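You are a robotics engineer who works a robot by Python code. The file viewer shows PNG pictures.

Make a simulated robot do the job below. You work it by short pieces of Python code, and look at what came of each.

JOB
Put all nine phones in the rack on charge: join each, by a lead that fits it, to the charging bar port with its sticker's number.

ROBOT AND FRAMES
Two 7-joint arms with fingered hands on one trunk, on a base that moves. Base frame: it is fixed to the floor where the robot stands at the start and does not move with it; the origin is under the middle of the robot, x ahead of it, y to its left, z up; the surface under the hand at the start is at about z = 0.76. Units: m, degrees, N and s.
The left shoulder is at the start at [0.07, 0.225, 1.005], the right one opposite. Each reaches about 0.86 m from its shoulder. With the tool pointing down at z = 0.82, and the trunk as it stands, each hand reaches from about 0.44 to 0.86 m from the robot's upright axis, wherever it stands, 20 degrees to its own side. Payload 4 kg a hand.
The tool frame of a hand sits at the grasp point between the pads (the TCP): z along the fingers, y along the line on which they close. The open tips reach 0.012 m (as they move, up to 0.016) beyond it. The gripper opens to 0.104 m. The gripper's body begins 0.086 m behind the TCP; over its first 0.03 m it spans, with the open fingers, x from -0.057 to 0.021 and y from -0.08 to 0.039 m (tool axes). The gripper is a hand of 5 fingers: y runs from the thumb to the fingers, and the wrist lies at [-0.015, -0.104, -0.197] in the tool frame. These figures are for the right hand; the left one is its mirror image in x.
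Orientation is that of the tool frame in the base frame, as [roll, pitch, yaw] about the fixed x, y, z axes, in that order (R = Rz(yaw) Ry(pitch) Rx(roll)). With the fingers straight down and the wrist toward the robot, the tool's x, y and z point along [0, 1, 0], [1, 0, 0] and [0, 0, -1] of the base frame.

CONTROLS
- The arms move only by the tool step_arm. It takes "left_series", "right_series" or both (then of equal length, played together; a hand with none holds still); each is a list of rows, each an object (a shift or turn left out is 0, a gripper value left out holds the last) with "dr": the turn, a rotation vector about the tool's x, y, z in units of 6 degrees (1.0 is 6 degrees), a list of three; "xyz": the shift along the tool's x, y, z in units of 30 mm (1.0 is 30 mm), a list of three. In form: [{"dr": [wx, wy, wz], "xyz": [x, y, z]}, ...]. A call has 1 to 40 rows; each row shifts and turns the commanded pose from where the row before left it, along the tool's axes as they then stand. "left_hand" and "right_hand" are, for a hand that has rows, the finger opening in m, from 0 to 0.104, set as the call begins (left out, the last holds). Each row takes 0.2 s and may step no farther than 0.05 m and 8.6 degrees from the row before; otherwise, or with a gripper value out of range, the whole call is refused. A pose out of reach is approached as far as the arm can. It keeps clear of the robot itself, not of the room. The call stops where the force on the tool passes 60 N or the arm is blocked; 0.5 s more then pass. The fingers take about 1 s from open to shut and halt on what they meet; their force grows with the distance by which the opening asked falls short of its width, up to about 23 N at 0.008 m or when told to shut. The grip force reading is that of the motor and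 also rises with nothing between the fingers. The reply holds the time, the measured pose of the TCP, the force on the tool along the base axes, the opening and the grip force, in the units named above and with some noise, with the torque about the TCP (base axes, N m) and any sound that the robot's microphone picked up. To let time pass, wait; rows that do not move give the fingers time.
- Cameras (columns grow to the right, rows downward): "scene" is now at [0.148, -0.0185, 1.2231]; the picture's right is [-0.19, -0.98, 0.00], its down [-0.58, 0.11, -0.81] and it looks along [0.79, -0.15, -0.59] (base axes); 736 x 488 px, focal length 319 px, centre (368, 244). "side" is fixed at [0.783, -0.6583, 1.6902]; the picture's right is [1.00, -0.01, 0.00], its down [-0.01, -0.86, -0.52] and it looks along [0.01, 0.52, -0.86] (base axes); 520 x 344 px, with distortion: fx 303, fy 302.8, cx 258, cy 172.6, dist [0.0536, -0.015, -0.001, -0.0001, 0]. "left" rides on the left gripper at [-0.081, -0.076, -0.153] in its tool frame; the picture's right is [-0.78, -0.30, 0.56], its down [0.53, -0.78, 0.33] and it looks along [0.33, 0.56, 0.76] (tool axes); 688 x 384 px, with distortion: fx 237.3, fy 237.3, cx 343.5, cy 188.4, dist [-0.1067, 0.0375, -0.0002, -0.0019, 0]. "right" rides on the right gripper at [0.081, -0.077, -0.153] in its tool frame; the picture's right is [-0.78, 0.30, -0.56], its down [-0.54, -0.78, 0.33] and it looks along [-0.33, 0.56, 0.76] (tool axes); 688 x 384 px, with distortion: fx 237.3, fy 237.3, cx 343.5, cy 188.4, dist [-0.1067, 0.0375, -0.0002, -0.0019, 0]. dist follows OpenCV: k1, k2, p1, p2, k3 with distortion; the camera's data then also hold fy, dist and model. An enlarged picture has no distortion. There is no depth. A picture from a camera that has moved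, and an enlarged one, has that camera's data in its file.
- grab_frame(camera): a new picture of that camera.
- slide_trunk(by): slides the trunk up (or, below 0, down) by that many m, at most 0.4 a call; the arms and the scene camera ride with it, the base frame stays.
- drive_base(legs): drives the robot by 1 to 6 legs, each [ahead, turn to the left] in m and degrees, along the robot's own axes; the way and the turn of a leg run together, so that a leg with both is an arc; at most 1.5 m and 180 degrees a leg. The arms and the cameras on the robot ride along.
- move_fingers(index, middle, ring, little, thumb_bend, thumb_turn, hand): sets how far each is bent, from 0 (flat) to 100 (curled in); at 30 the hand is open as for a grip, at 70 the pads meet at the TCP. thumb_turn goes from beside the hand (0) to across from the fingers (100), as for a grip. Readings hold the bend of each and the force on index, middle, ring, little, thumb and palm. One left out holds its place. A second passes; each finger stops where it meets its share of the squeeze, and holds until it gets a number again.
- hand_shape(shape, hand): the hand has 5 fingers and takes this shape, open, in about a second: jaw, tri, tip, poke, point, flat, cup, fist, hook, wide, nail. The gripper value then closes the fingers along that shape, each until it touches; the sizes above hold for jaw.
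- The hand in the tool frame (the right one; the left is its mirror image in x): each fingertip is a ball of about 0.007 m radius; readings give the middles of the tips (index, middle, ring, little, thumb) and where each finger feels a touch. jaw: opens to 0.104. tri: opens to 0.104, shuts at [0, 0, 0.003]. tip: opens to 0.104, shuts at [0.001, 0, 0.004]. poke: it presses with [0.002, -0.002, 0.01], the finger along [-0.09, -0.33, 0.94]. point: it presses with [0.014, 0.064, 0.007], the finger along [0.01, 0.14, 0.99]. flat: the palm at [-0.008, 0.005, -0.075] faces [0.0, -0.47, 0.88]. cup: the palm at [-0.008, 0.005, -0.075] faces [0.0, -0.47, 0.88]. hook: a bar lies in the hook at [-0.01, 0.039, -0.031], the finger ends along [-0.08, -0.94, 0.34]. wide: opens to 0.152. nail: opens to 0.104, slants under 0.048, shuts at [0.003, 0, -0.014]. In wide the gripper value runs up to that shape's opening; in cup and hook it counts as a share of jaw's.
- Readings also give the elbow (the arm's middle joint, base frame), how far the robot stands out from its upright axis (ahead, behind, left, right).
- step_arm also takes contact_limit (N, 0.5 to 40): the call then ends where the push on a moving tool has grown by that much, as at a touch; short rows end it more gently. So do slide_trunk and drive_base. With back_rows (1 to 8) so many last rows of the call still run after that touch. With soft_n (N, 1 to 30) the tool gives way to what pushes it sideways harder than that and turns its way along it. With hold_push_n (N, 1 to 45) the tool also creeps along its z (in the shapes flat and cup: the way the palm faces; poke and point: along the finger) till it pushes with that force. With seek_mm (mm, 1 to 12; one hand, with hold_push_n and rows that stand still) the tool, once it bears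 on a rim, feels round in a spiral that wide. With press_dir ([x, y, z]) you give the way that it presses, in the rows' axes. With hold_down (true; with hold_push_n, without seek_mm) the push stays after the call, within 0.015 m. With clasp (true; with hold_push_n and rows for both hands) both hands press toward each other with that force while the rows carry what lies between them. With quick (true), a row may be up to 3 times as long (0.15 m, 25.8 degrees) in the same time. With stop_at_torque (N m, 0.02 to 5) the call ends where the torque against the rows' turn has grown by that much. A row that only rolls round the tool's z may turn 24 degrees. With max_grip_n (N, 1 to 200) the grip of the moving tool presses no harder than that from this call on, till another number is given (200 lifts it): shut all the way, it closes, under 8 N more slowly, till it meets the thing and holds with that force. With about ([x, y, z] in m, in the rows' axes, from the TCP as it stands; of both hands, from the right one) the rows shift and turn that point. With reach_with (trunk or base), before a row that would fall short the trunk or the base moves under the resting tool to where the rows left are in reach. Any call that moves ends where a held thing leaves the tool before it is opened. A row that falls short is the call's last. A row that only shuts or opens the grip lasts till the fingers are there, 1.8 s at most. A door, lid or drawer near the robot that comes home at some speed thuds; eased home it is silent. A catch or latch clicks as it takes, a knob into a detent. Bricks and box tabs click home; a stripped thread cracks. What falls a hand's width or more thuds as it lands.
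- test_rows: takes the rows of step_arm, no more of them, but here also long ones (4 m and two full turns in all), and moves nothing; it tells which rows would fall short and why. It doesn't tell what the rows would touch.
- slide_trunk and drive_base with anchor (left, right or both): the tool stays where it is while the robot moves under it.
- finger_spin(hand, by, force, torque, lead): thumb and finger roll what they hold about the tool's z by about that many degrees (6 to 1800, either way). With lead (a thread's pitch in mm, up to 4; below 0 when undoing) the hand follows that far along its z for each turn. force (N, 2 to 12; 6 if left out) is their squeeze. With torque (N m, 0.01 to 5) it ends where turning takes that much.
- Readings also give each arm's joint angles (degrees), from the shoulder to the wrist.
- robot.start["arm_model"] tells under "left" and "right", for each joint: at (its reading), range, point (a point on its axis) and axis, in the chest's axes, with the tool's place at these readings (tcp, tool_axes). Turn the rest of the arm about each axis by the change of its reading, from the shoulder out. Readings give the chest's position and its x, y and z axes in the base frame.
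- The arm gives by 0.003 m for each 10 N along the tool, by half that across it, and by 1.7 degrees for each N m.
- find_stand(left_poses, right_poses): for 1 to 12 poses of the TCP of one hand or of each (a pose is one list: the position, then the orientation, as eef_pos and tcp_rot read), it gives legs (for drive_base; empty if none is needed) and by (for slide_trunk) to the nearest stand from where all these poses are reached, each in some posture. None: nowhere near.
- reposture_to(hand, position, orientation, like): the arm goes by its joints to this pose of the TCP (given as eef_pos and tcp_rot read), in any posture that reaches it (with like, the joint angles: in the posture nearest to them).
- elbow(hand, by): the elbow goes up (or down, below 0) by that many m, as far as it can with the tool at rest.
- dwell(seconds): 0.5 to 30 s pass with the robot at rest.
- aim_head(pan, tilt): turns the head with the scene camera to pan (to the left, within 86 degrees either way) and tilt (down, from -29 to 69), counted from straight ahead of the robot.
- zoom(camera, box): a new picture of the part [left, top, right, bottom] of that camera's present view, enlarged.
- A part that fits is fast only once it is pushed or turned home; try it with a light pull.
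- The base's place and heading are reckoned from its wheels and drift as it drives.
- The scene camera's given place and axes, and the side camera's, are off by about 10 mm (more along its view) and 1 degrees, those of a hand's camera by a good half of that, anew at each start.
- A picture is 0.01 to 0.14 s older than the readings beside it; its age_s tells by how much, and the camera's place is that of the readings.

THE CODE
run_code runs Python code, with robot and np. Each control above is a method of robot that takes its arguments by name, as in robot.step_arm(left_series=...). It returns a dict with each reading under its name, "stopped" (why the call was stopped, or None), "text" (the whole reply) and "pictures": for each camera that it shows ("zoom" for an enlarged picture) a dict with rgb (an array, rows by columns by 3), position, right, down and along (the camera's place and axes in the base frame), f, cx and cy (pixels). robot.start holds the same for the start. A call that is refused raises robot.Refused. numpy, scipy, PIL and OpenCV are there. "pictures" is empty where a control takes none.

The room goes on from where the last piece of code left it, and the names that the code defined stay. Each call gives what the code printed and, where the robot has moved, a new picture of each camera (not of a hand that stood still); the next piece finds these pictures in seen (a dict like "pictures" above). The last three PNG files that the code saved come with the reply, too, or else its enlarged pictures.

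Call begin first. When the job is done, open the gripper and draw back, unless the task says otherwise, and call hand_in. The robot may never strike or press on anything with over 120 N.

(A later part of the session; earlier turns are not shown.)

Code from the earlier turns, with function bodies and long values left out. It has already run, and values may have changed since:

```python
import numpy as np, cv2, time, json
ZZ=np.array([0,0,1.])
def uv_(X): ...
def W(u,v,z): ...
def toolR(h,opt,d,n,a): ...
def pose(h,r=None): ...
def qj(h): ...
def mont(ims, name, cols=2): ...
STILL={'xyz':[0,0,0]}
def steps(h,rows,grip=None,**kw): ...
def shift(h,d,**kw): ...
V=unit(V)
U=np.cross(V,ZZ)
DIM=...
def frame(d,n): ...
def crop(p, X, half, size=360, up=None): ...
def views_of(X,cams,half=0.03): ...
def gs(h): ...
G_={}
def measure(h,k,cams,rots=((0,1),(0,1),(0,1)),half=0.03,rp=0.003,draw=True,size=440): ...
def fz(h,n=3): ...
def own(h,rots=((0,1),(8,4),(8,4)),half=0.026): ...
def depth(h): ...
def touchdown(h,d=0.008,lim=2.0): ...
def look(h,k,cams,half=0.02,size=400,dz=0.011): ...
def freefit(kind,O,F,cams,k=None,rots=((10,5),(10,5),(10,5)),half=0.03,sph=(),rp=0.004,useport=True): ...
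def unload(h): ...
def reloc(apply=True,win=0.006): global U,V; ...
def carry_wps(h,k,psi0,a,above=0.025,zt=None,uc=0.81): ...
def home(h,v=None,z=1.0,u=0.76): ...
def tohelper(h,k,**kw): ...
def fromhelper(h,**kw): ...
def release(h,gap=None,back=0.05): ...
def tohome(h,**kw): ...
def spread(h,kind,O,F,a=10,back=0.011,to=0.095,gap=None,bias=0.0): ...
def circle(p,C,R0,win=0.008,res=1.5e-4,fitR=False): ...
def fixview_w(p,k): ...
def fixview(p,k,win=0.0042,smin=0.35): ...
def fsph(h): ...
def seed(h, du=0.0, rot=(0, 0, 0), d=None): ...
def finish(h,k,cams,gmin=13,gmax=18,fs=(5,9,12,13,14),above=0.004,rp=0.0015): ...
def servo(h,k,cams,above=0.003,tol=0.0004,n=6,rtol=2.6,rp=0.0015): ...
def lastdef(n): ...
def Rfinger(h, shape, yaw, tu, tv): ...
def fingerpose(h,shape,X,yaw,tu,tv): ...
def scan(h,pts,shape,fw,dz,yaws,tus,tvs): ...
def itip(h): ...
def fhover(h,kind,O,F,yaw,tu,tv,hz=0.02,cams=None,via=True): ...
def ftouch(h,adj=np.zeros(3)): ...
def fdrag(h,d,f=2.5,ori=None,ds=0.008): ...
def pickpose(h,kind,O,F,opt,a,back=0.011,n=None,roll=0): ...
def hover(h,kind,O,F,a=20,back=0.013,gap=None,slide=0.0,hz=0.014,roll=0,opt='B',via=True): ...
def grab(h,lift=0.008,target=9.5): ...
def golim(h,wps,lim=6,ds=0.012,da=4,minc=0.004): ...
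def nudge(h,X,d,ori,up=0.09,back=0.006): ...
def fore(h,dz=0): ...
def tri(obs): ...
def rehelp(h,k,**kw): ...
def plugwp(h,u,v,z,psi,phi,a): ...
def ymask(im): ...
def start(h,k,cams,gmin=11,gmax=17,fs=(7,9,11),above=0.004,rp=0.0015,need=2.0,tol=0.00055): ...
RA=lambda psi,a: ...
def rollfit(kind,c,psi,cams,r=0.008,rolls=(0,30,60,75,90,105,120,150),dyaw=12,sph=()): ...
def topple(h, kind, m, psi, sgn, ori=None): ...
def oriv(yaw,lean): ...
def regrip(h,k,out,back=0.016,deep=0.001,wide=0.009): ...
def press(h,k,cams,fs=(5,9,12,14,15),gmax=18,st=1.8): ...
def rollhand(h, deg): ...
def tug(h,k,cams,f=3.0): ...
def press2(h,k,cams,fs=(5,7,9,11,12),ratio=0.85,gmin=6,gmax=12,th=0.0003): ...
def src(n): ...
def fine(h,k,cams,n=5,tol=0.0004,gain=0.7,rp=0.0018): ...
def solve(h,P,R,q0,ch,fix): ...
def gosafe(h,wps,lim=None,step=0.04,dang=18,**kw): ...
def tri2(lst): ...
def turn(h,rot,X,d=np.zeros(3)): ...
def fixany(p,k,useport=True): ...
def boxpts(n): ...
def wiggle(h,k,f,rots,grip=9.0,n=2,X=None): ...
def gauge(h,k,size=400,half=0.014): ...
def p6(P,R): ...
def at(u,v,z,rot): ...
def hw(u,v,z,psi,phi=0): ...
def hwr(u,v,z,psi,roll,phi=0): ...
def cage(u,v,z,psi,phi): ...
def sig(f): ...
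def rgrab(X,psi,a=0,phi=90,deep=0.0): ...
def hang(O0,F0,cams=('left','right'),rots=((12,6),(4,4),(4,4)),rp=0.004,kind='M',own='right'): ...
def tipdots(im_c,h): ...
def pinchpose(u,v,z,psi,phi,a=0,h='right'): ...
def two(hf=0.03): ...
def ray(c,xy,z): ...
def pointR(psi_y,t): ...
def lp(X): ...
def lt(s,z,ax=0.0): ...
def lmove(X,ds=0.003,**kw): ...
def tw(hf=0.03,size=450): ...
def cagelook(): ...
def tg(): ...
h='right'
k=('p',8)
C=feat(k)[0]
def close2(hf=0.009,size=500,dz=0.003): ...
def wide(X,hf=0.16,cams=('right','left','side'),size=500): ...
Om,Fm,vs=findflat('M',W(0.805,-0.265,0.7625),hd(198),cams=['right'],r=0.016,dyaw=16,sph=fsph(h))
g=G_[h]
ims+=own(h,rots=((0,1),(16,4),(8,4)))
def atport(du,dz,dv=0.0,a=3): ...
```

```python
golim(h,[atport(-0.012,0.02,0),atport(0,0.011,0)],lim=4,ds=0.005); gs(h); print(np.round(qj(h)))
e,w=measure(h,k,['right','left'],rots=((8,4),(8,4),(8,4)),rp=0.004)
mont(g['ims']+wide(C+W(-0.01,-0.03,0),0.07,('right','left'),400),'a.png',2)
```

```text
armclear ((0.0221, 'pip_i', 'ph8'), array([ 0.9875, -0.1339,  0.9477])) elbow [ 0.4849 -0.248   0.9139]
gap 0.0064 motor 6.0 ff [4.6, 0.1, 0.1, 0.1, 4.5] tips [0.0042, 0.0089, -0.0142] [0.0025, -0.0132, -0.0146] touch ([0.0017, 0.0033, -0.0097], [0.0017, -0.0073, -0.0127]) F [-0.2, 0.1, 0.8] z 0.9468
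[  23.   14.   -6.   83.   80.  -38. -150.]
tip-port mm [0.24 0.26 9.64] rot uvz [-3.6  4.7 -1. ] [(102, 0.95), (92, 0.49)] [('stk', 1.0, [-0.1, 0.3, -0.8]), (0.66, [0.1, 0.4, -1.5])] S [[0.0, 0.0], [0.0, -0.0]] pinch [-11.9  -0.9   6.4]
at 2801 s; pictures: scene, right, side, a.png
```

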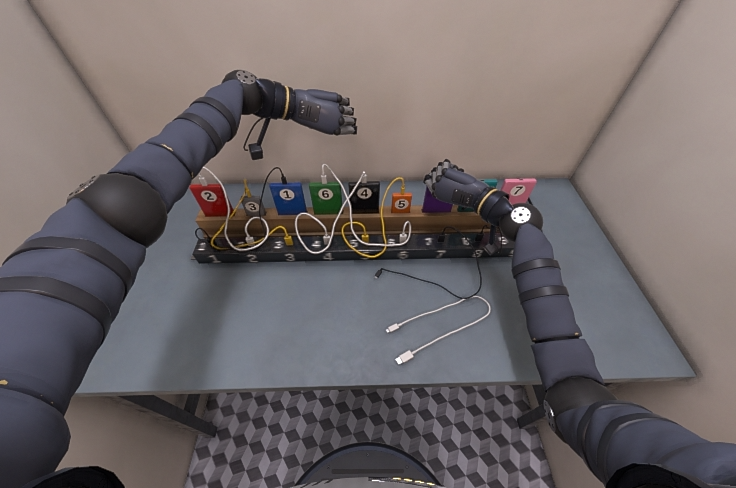

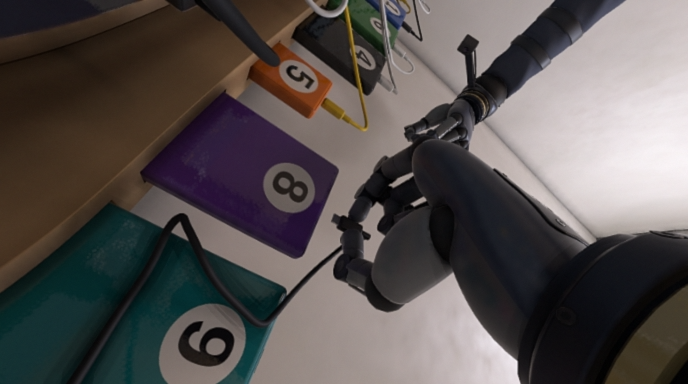

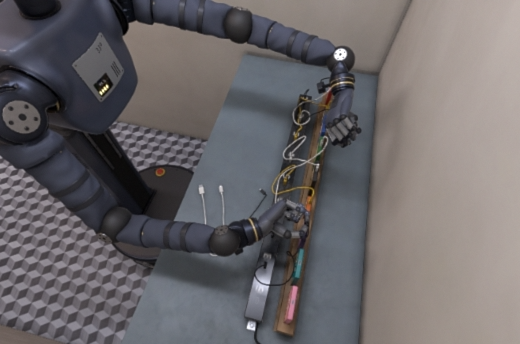

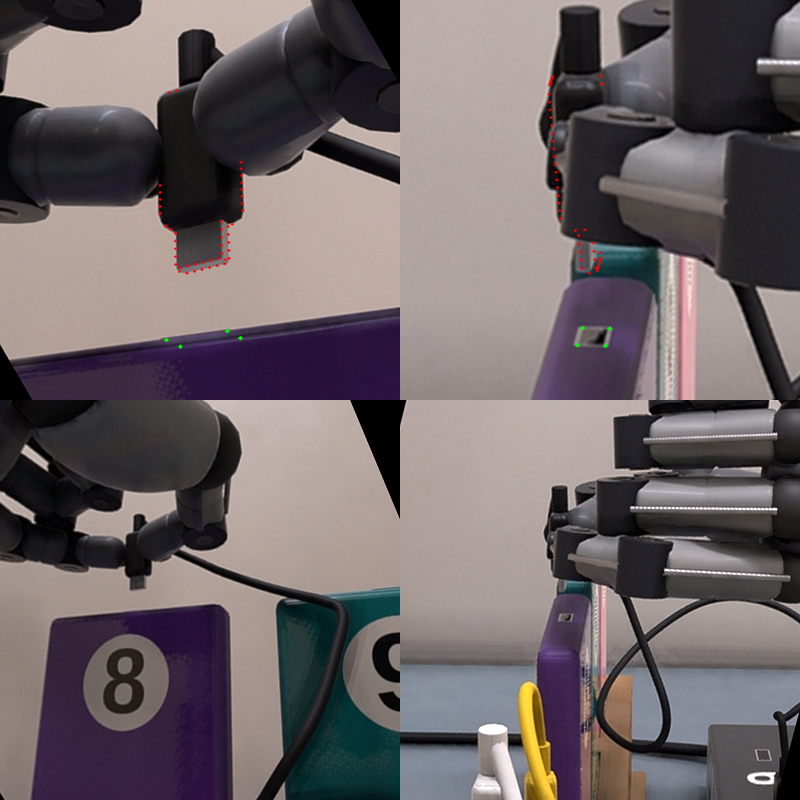

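```python
Xt=C+W(0.0008,0.0003,0.0096)
turn(h,(2,-1.5,0),Xt,d=W(-0.0008,-0.0003,-0.0058)); gs(h)
mont(close2(size=450)+look(h,k,['right','left'],half=0.02,size=450,dz=0.018),'a.png',2)
```

```text
gap 0.0064 motor 5.9 ff [4.5, 0.0, 0.0, 0.0, 4.3] tips [0.0042, 0.0089, -0.0142] [0.0025, -0.0132, -0.0146] touch ([0.0011, 0.0042, -0.0102], [0.0022, -0.0072, -0.0122]) F [0.2, -0.6, -0.3] z 0.9418
at 2802 s; pictures: scene, right, side, a.png
```

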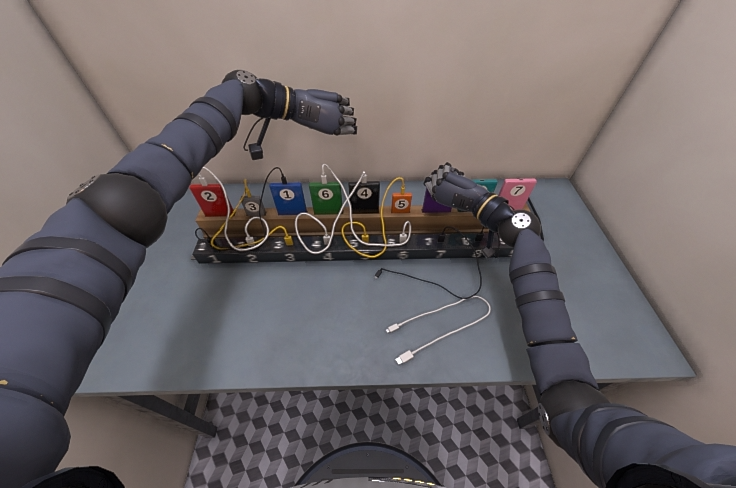

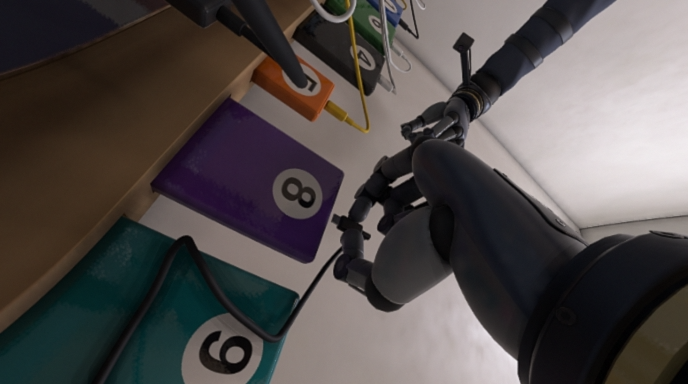

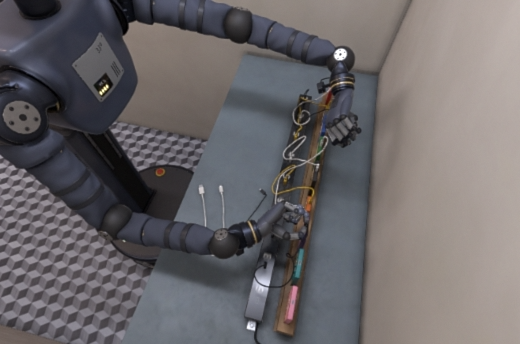

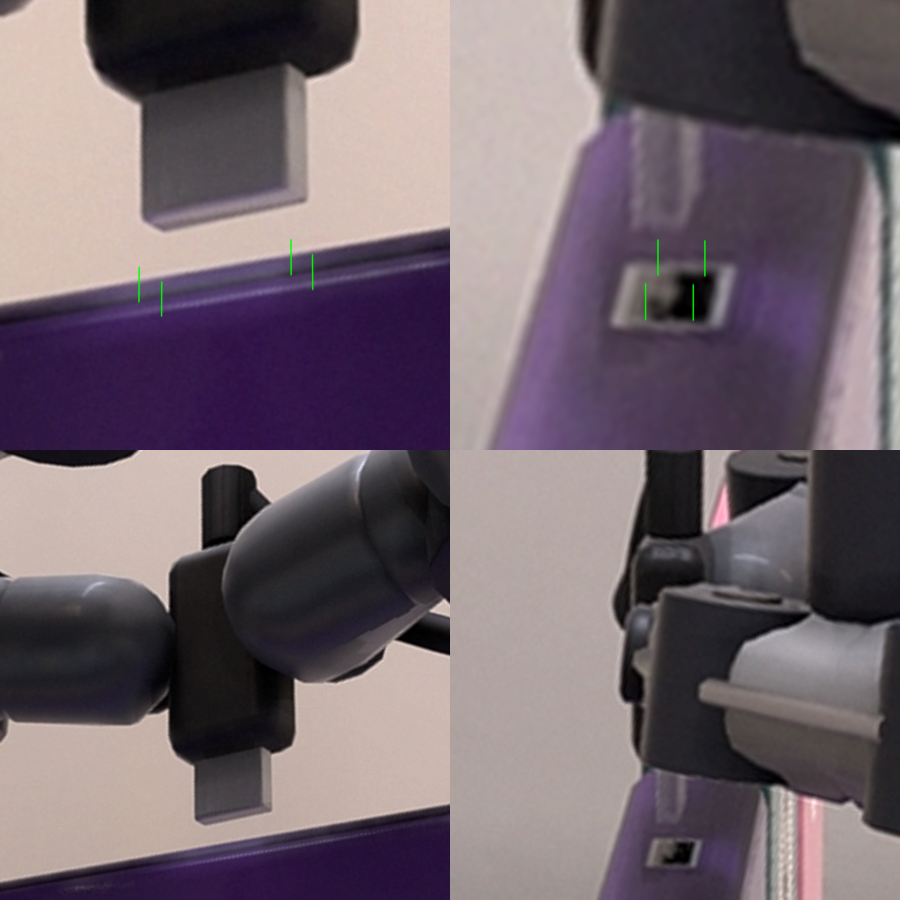

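```python
P=pose(h)[0]; g['z0']=P[2]-0.0034
shift(h,W(-0.0004,-0.0002,-0.0022),ds=0.0007); steps(h,[STILL]); print(np.round(uv_(pose(h)[0]-P)*1000,2))
mont(close2(size=450),'a.png',2)
```

```text
[ 0.71 -1.16 -2.7 ]
at 2803 s; pictures: scene, side, a.png
```

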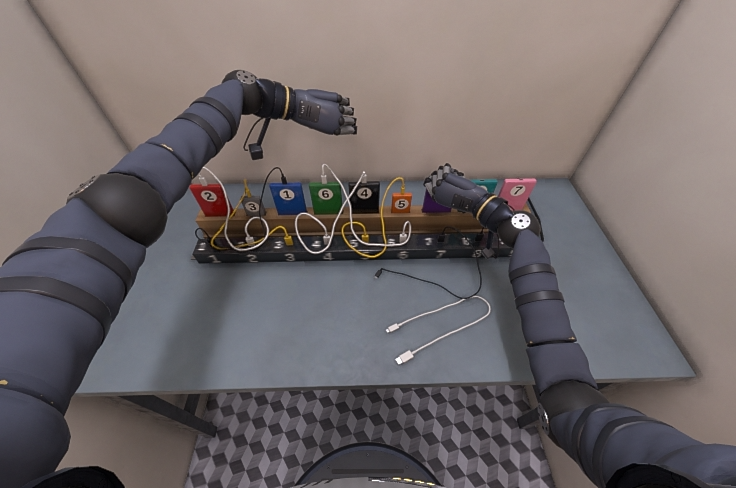

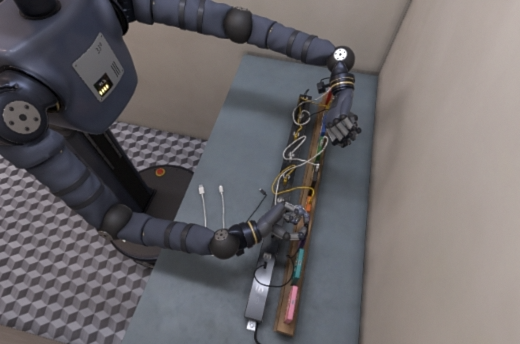

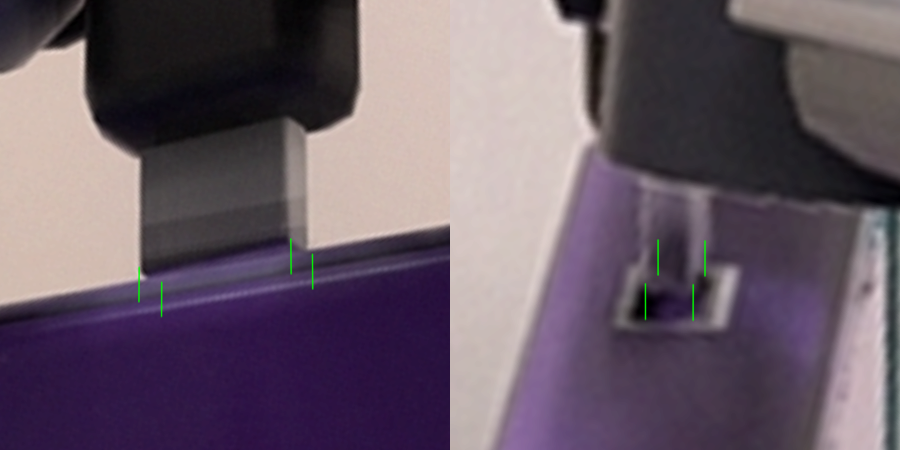

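```python
g['z0']=pose(h)[0][2]-0.0011
ims=[]
def dstep(dz,du=0.0,dv=0.0,size=330):
    shift(h,W(du,dv,-dz),ds=0.0006); r=steps(h,[STILL]*3)
    print('depth',round(depth(h),1),'F',np.round(uv_(r['right_mean force']),1),'gap',r['right_finger_gap'],r.get('heard'))
    return [np.clip(crop(p,C+ZZ*0.012,0.017,size)['rgb']*1.6,0,255).astype(np.uint8) for p in views_of(C+ZZ*0.012,['right','left'],0.025)],r
for dz in (0.0016,0.001,0.001):
    i_,r=dstep(dz,size=450); ims+=i_
    if r['right_mean force'][2]>1.8: break
mont(ims[0::2]+ims[1::2],'a.png',len(ims)//2)
```

```text
depth 0.1 F [0.1 0.1 1.2] gap 0.0064 None
depth 0.1 F [-0.4  0.7  2.3] gap 0.0064 None
at 2806 s; pictures: scene, side, a.png
```

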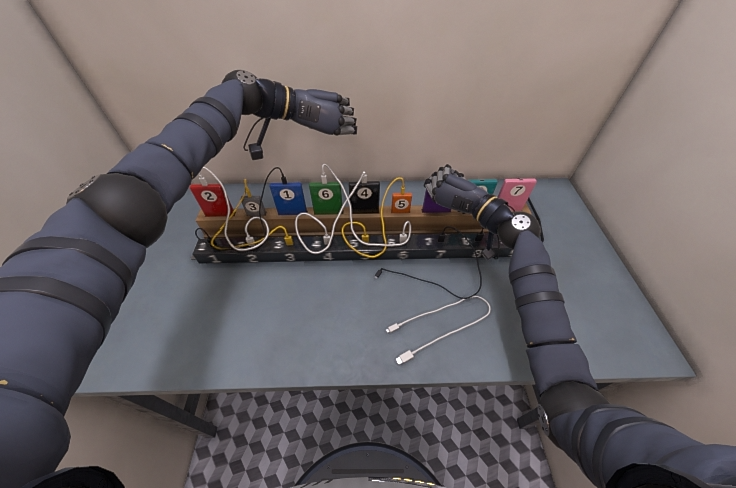

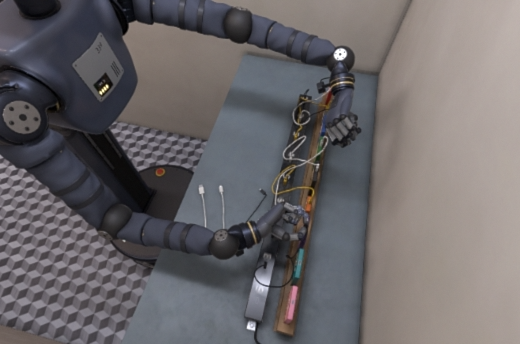

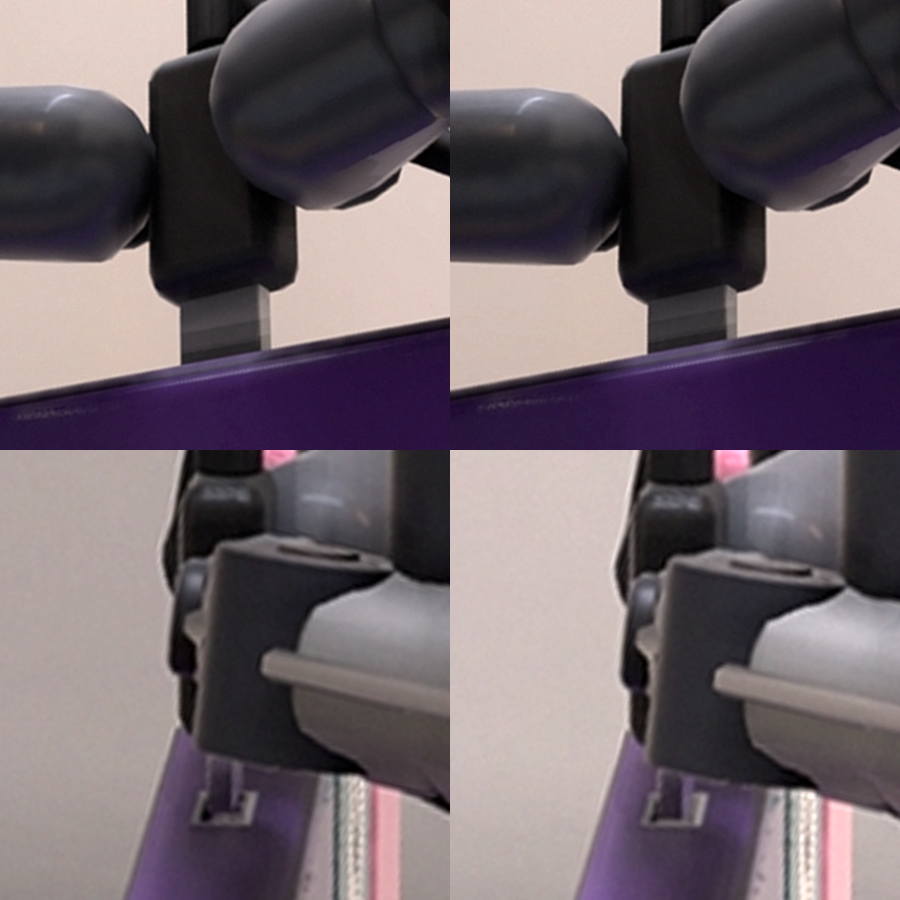

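```python
mont(close2(size=600,hf=0.007),'a.png',2); gs(h)
```

```text
gap 0.0064 motor 6.6 ff [4.5, 0.0, 0.0, 0.0, 3.9] tips [0.0042, 0.0089, -0.0142] [0.0014, -0.0129, -0.0149] touch ([0.0019, 0.0039, -0.0105], [0.0014, -0.0073, -0.0114]) F [1.4, 0.9, 2.6] z 0.9379
at 2806 s; pictures: a.png
```

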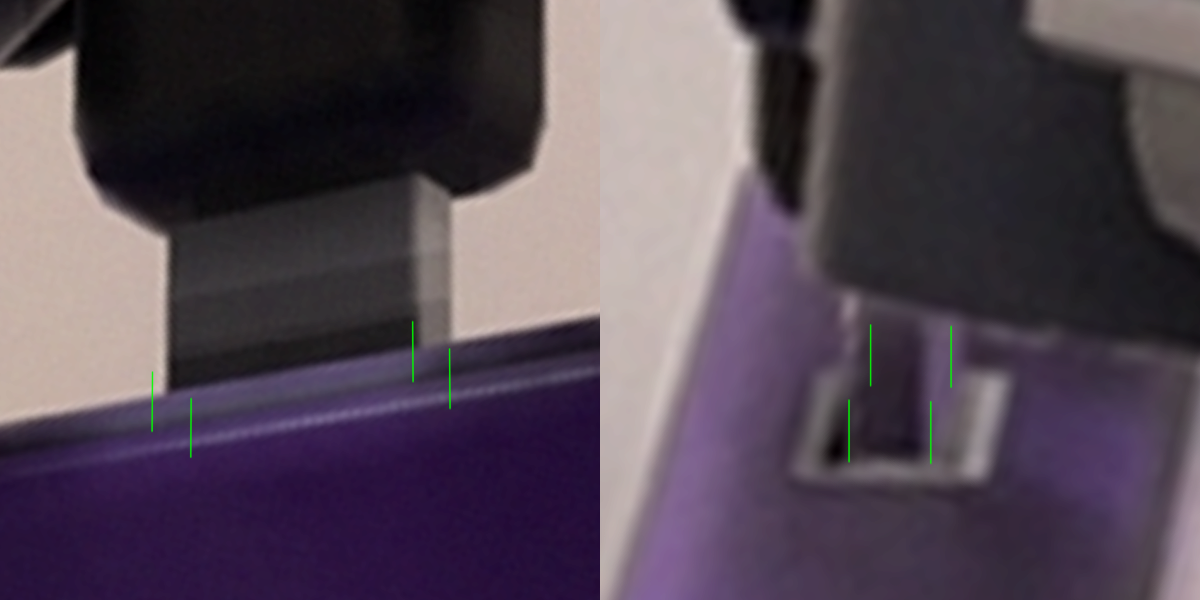

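```python
turn(h,(0,0,4),C); r=steps(h,[STILL]*3); print('depth',round(depth(h),1),'F',np.round(uv_(r['right_mean force']),1)); gs(h)
ims=close2(size=450,hf=0.007)
i_,r=dstep(0.001,size=450); ims+=close2(size=450,hf=0.007)+i_
mont(ims[0::2]+ims[1::2],'a.png',3)
```

```text
depth 0.6 F [-0.1  0.2  0.8]
gap 0.0064 motor 6.1 ff [4.4, 0.1, 0.0, 0.0, 4.4] tips [0.0042, 0.0089, -0.0142] [0.0014, -0.0129, -0.0149] touch ([0.0005, 0.0036, -0.0103], [0.0017, -0.0076, -0.0115]) F [-0.5, -0.4, 0.7] z 0.9374
depth 1.0 F [-0.1  0.1  2.5] gap 0.0064 None
at 2809 s; pictures: scene, right, side, a.png
```

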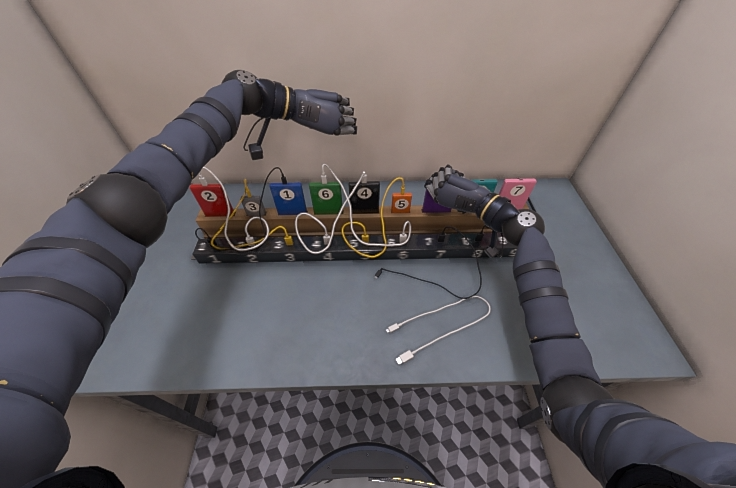

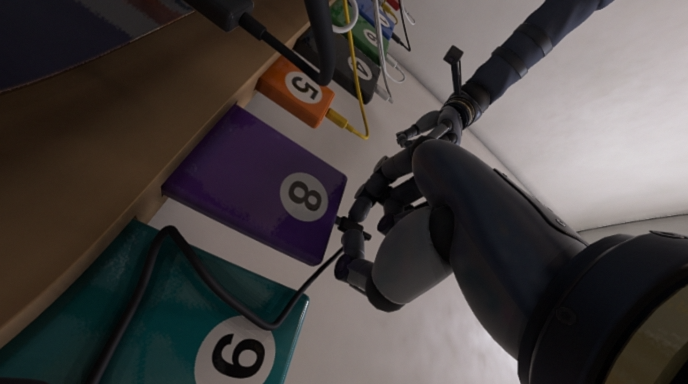

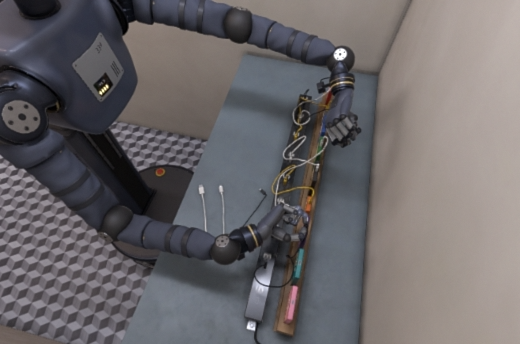

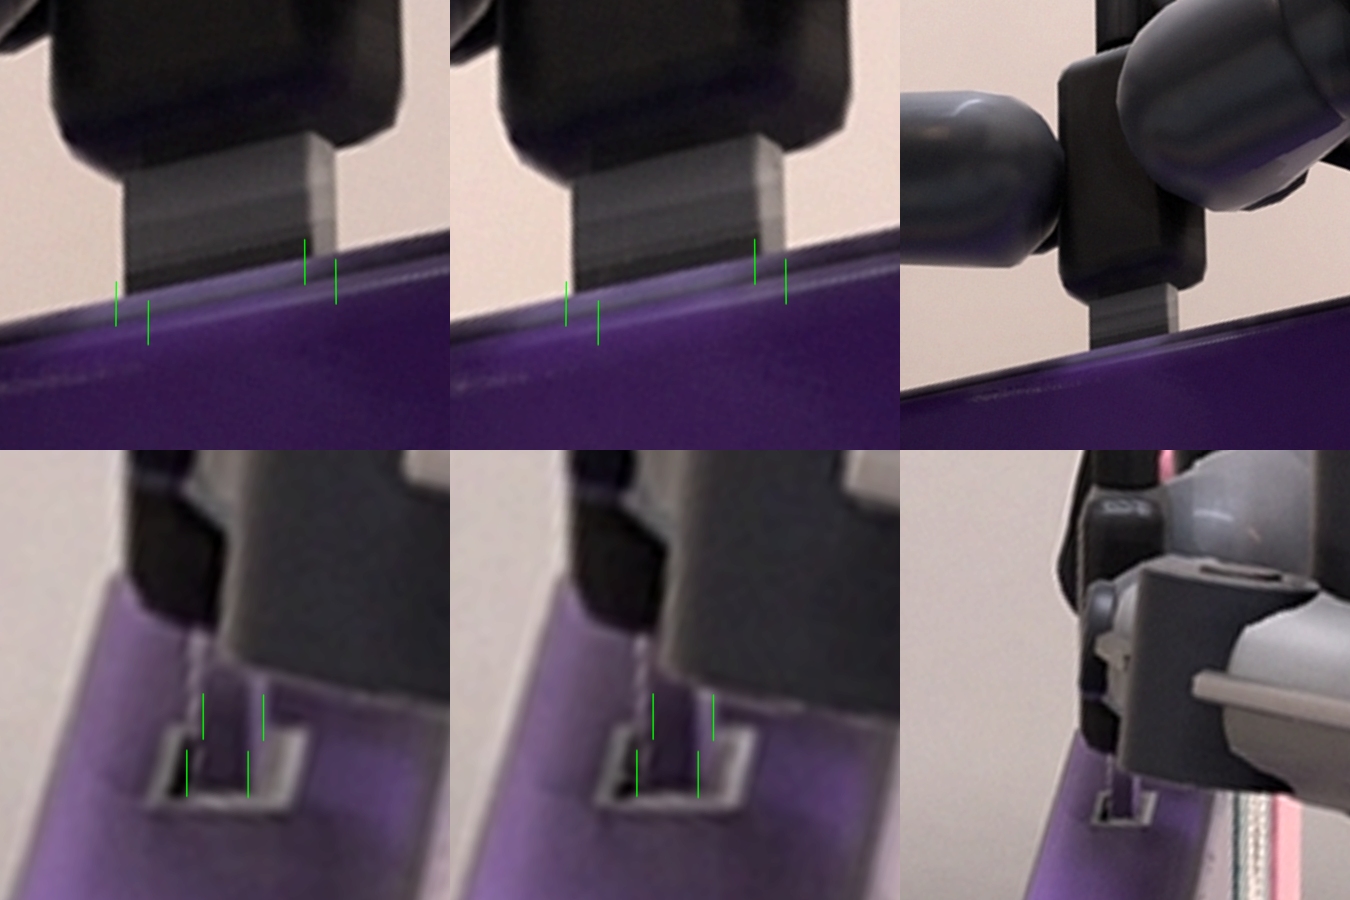

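```python
steps(h,[STILL]*2,grip=0.0,max_grip_n=7)
ims=[]
for dz in (0.0007,0.0007,0.0007):
    i_,r=dstep(dz,size=370); c2=close2(size=370,hf=0.007); ims.append(i_+c2[:1]); gs(h)
    if r['right_mean force'][2]>5.5: break
mont([x[i] for i in range(3) for x in ims],'a.png',len(ims))
```

```text
depth 0.9 F [0.1 0.2 3. ] gap 0.0062 None
gap 0.0062 motor 7.2 ff [6.0, 0.1, 0.0, 0.1, 6.0] tips [0.0038, 0.0092, -0.0128] [0.0023, -0.0122, -0.016] touch ([0.0008, 0.0036, -0.01], [0.0003, -0.007, -0.01]) F [-0.5, 0.4, 3.3] z 0.9371
depth 3.1 F [-0.2  0.4  3.3] gap 0.0061 None
gap 0.0061 motor 6.7 ff [6.0, 0.0, 0.0, 0.0, 5.8] tips [0.0038, 0.0092, -0.0128] [0.0023, -0.0122, -0.016] touch ([0.0013, 0.004, -0.0086], [0.0001, -0.0075, -0.0102]) F [0.2, 0.7, 3.5] z 0.9349
depth 3.2 F [-0.2  0.5  3.2] gap 0.0061 None
gap 0.0061 motor 6.9 ff [6.0, 0.0, 0.0, 0.0, 5.9] tips [0.0038, 0.0092, -0.0128] [0.0023, -0.0122, -0.016] touch ([0.0007, 0.0036, -0.0085], [-0.0002, -0.007, -0.0108]) F [0.5, 0.4, 3.1] z 0.9348
at 2814 s; pictures: scene, side, a.png
```

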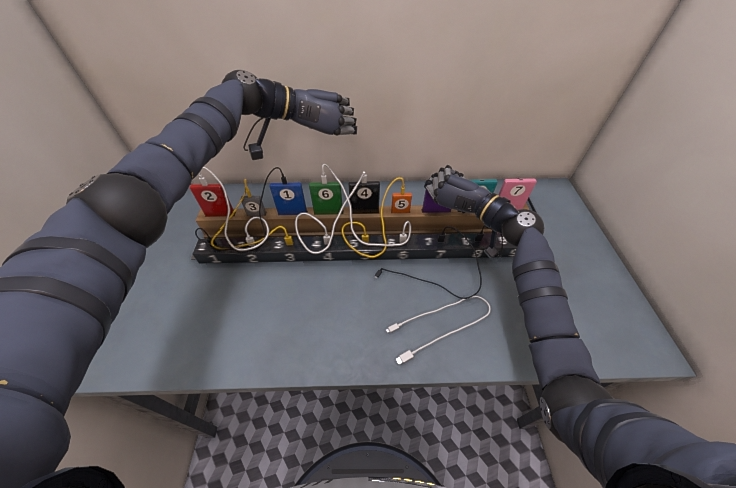

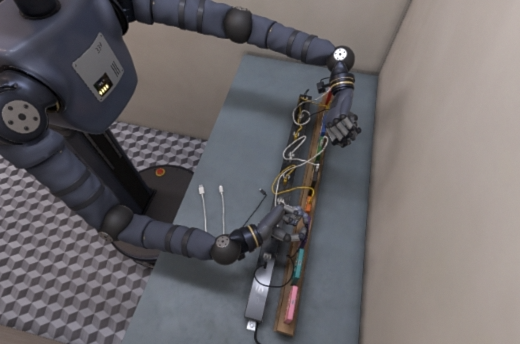

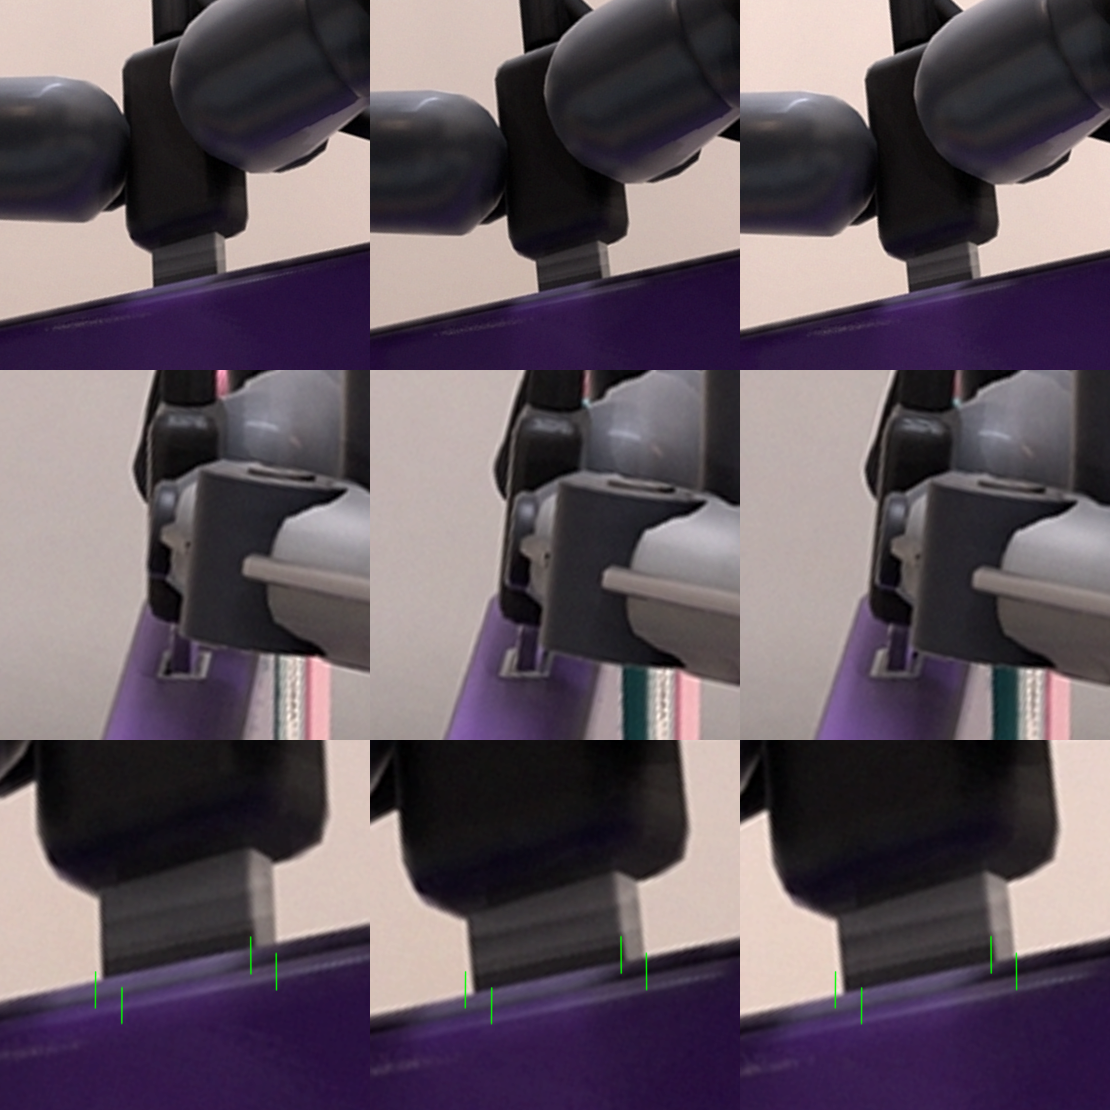

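```python
ims=[]
for dz,du,dv in ((0.0007,0.0007,-0.0008),(0.0008,0,0),(0.0008,0,0)):
    i_,r=dstep(dz,du,dv,size=370); c2=close2(size=370,hf=0.007); ims.append(i_+c2[:1]); gs(h)
    if r['right_mean force'][2]>5.5: break
mont([x[i] for i in range(3) for x in ims],'a.png',len(ims))
```

```text
depth 4.1 F [-1.   0.3  3.4] gap 0.0061 None
gap 0.0061 motor 7.3 ff [6.8, 0.0, 0.1, 0.0, 6.4] tips [0.0038, 0.0092, -0.0128] [0.0023, -0.0122, -0.016] touch ([0.0014, 0.0047, -0.0091], [-0.0006, -0.0072, -0.0099]) F [-0.8, 0.6, 3.8] z 0.9339
depth 4.3 F [-1.4  0.5  3.7] gap 0.0061 None
sticker not found (np.float64(0.016606945562343087), 1.0)
gap 0.0061 motor 7.2 ff [6.9, 0.1, 0.0, 0.1, 6.4] tips [0.0038, 0.0092, -0.0128] [0.0012, -0.0125, -0.0154] touch ([0.0008, 0.0042, -0.0097], [-0.0008, -0.0068, -0.0092]) F [-0.8, 1.1, 3.5] z 0.9337
depth 5.4 F [-1.4  0.3  4.3] gap 0.0061 None
gap 0.0061 motor 6.7 ff [7.0, 0.1, 0.1, 0.0, 6.8] tips [0.0038, 0.0092, -0.0128] [0.0012, -0.0125, -0.0154] touch ([0.0, 0.0036, -0.0081], [-0.0008, -0.0076, -0.009]) F [-1.4, 0.6, 4.1] z 0.9326
at 2819 s; pictures: scene, side, a.png
```

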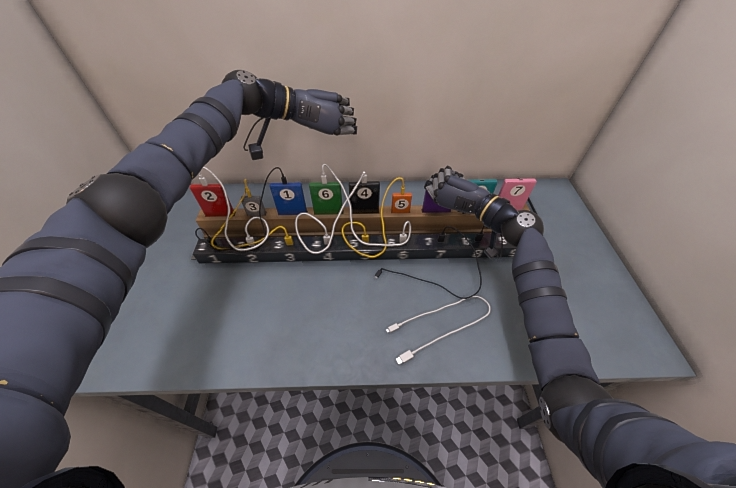

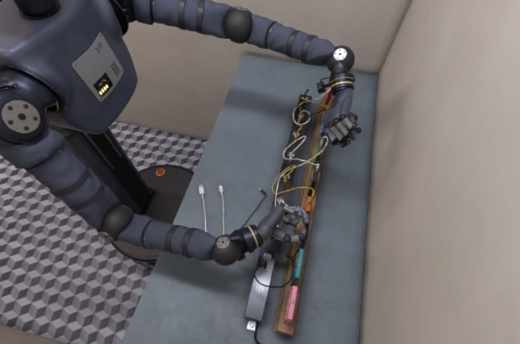

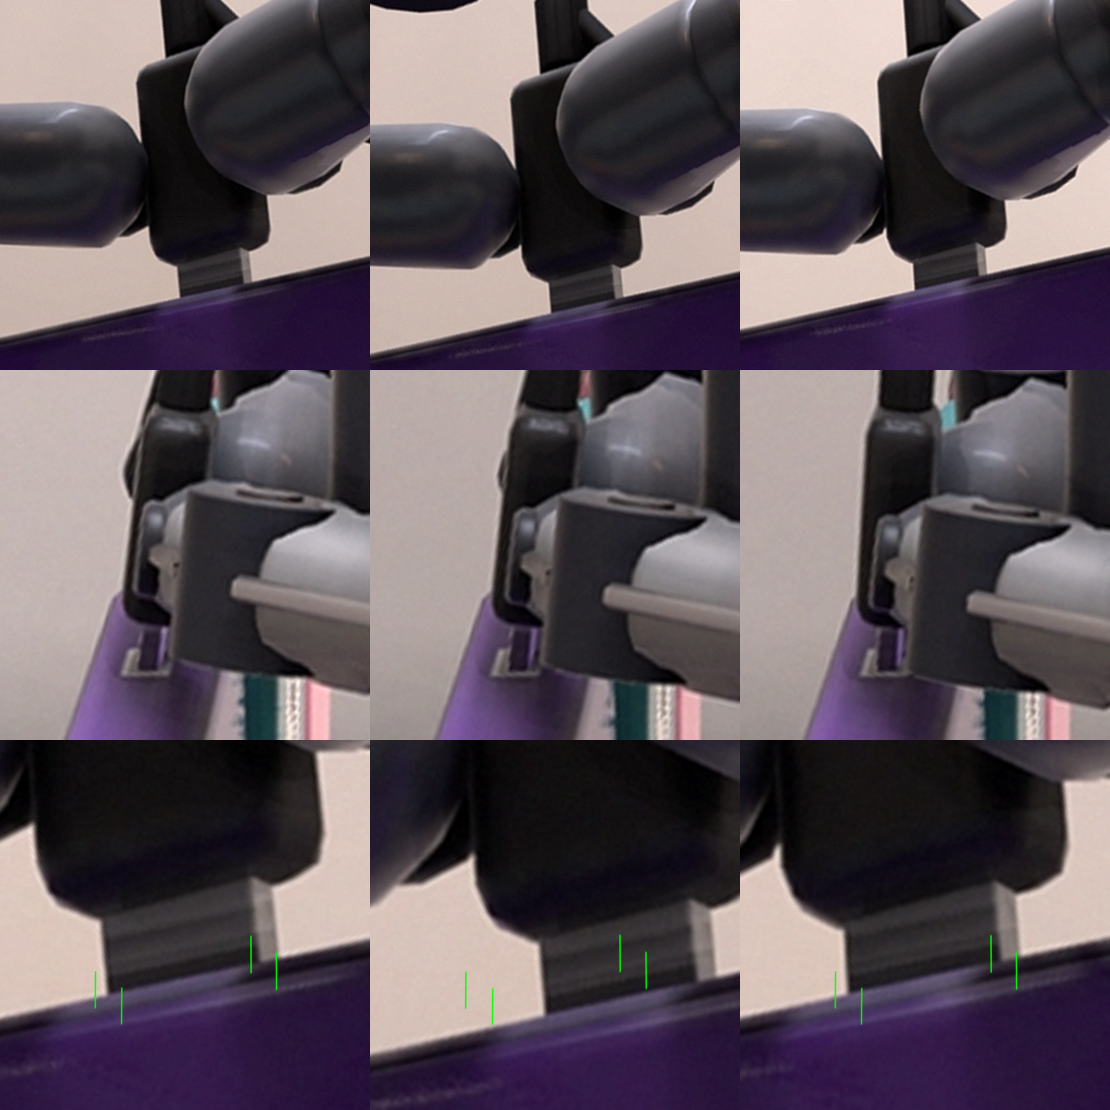

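```python
shift(h,W(-0.0008,0,0.0008),ds=0.0005); F=fz(h,2); print(np.round(uv_(F),1))
steps(h,[STILL]*4,grip=0.018); gs(h)
mont(look(h,k,['right','left','side'],half=0.022,size=500,dz=0.014),'a.png',3)
```

```text
[-0.9  0.4  3.2]
gap 0.0182 motor 0.0 ff [0.0, 0.0, 0.0, 0.0, 0.0] tips [0.0025, 0.0167, -0.0128] [0.0028, -0.0173, -0.0155] touch None F [0.4, -0.2, -0.7] z 0.9318
at 2822 s; pictures: scene, right, side, a.png
```

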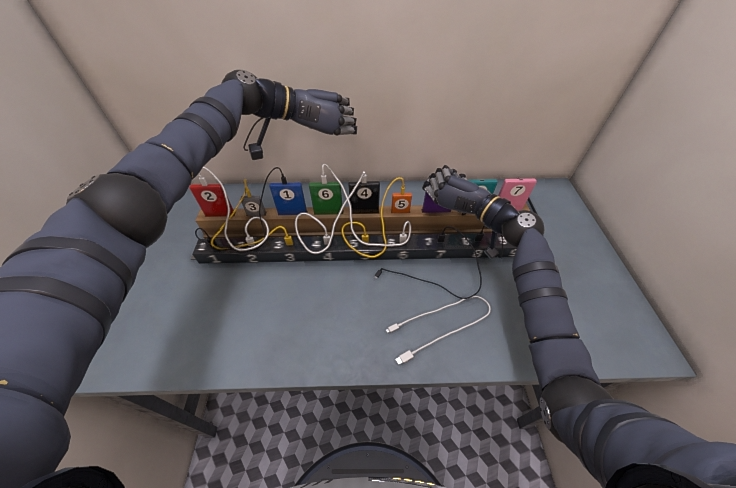

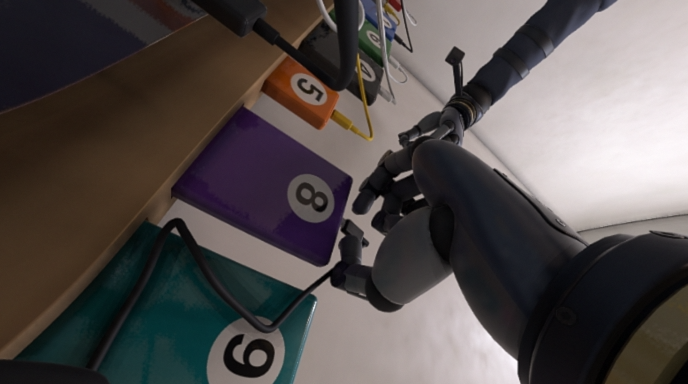

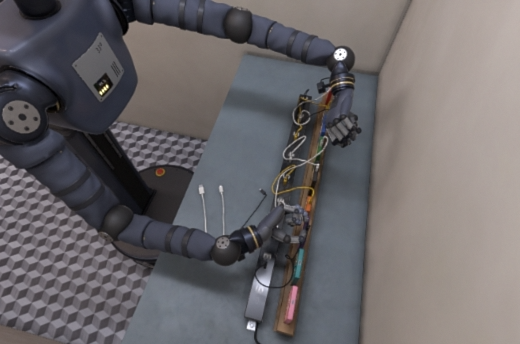

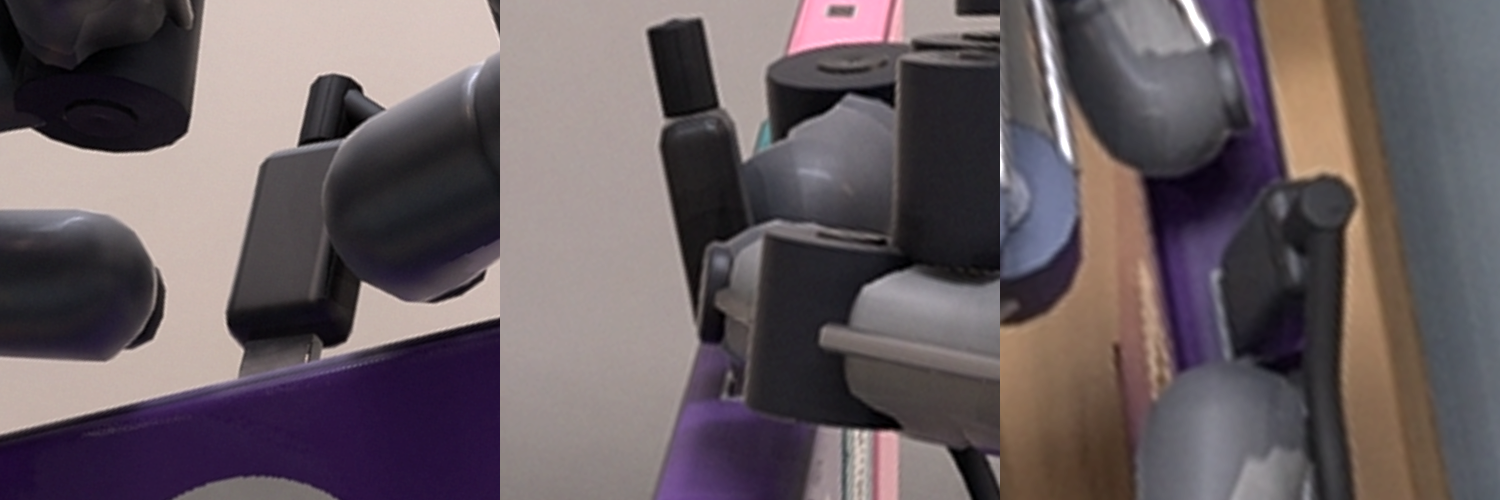

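```python
shift(h,W(0.0062,-0.0005,0),ds=0.002); steps(h,[STILL])
ims=look(h,k,['right','left','side'],half=0.022,size=450,dz=0.014)
shift(h,W(0.0005,0,0.004),ds=0.002); rollhand(h,4); steps(h,[STILL]*2)
ims+=look(h,k,['right','left','side'],half=0.022,size=450,dz=0.014)
mont(ims,'a.png',3)
```

```text
thumb-index dz mm -3.8
at 2826 s; pictures: scene, right, side, a.png
```

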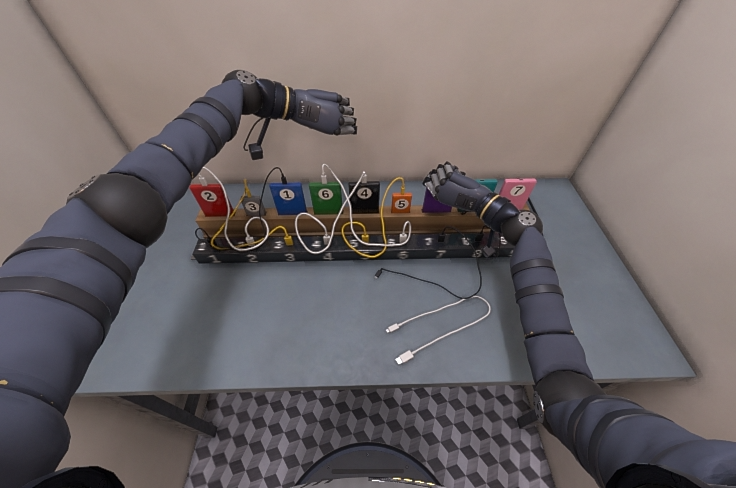

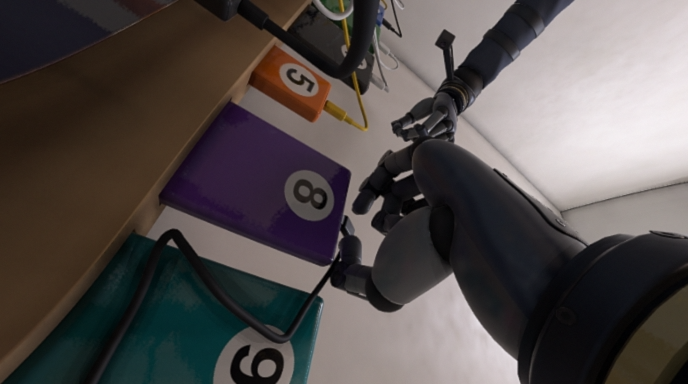

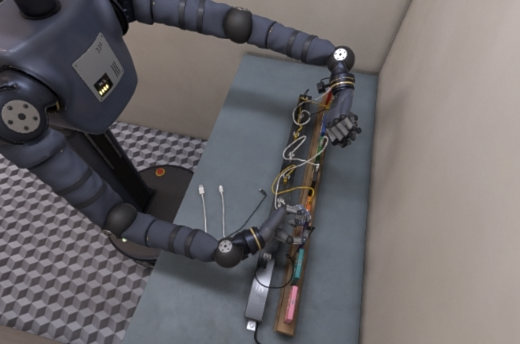

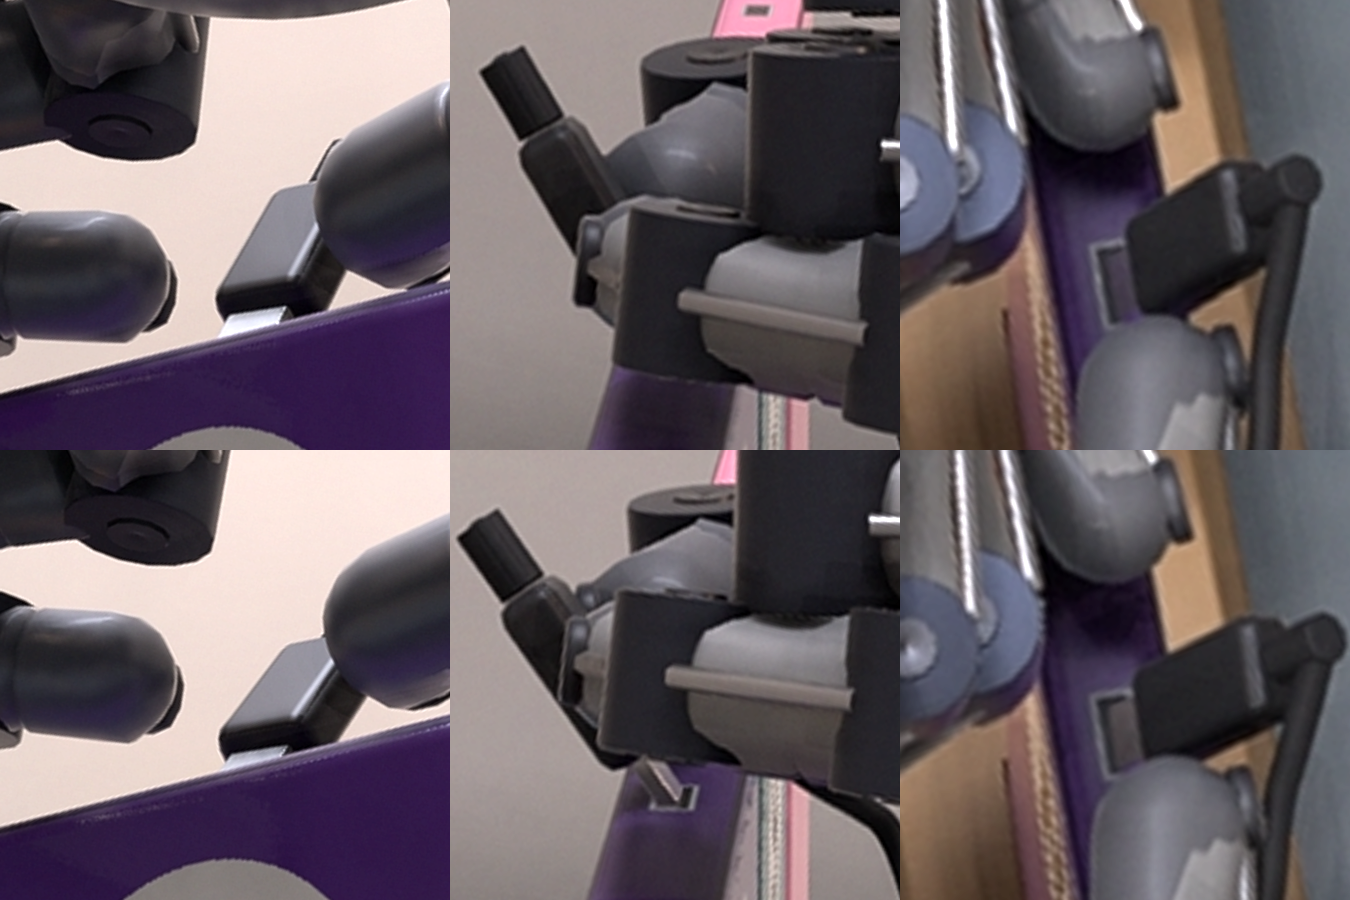

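```python
steps(h,[STILL]*8,grip=0.0,max_grip_n=3.5); gs(h)
mont(look(h,k,['right','left','side'],half=0.022,size=500,dz=0.014),'a.png',3)
```

```text
gap 0.003 motor 4.1 ff [3.6, 0.0, 0.0, 0.0, 3.8] tips [0.0042, 0.0071, -0.0131] [0.0022, -0.0133, -0.0145] touch ([0.0067, 0.0029, -0.0066], [0.0045, -0.0087, -0.0081]) F [-0.4, -0.7, 0.9] z 0.9351
at 2828 s; pictures: scene, right, side, a.png
```

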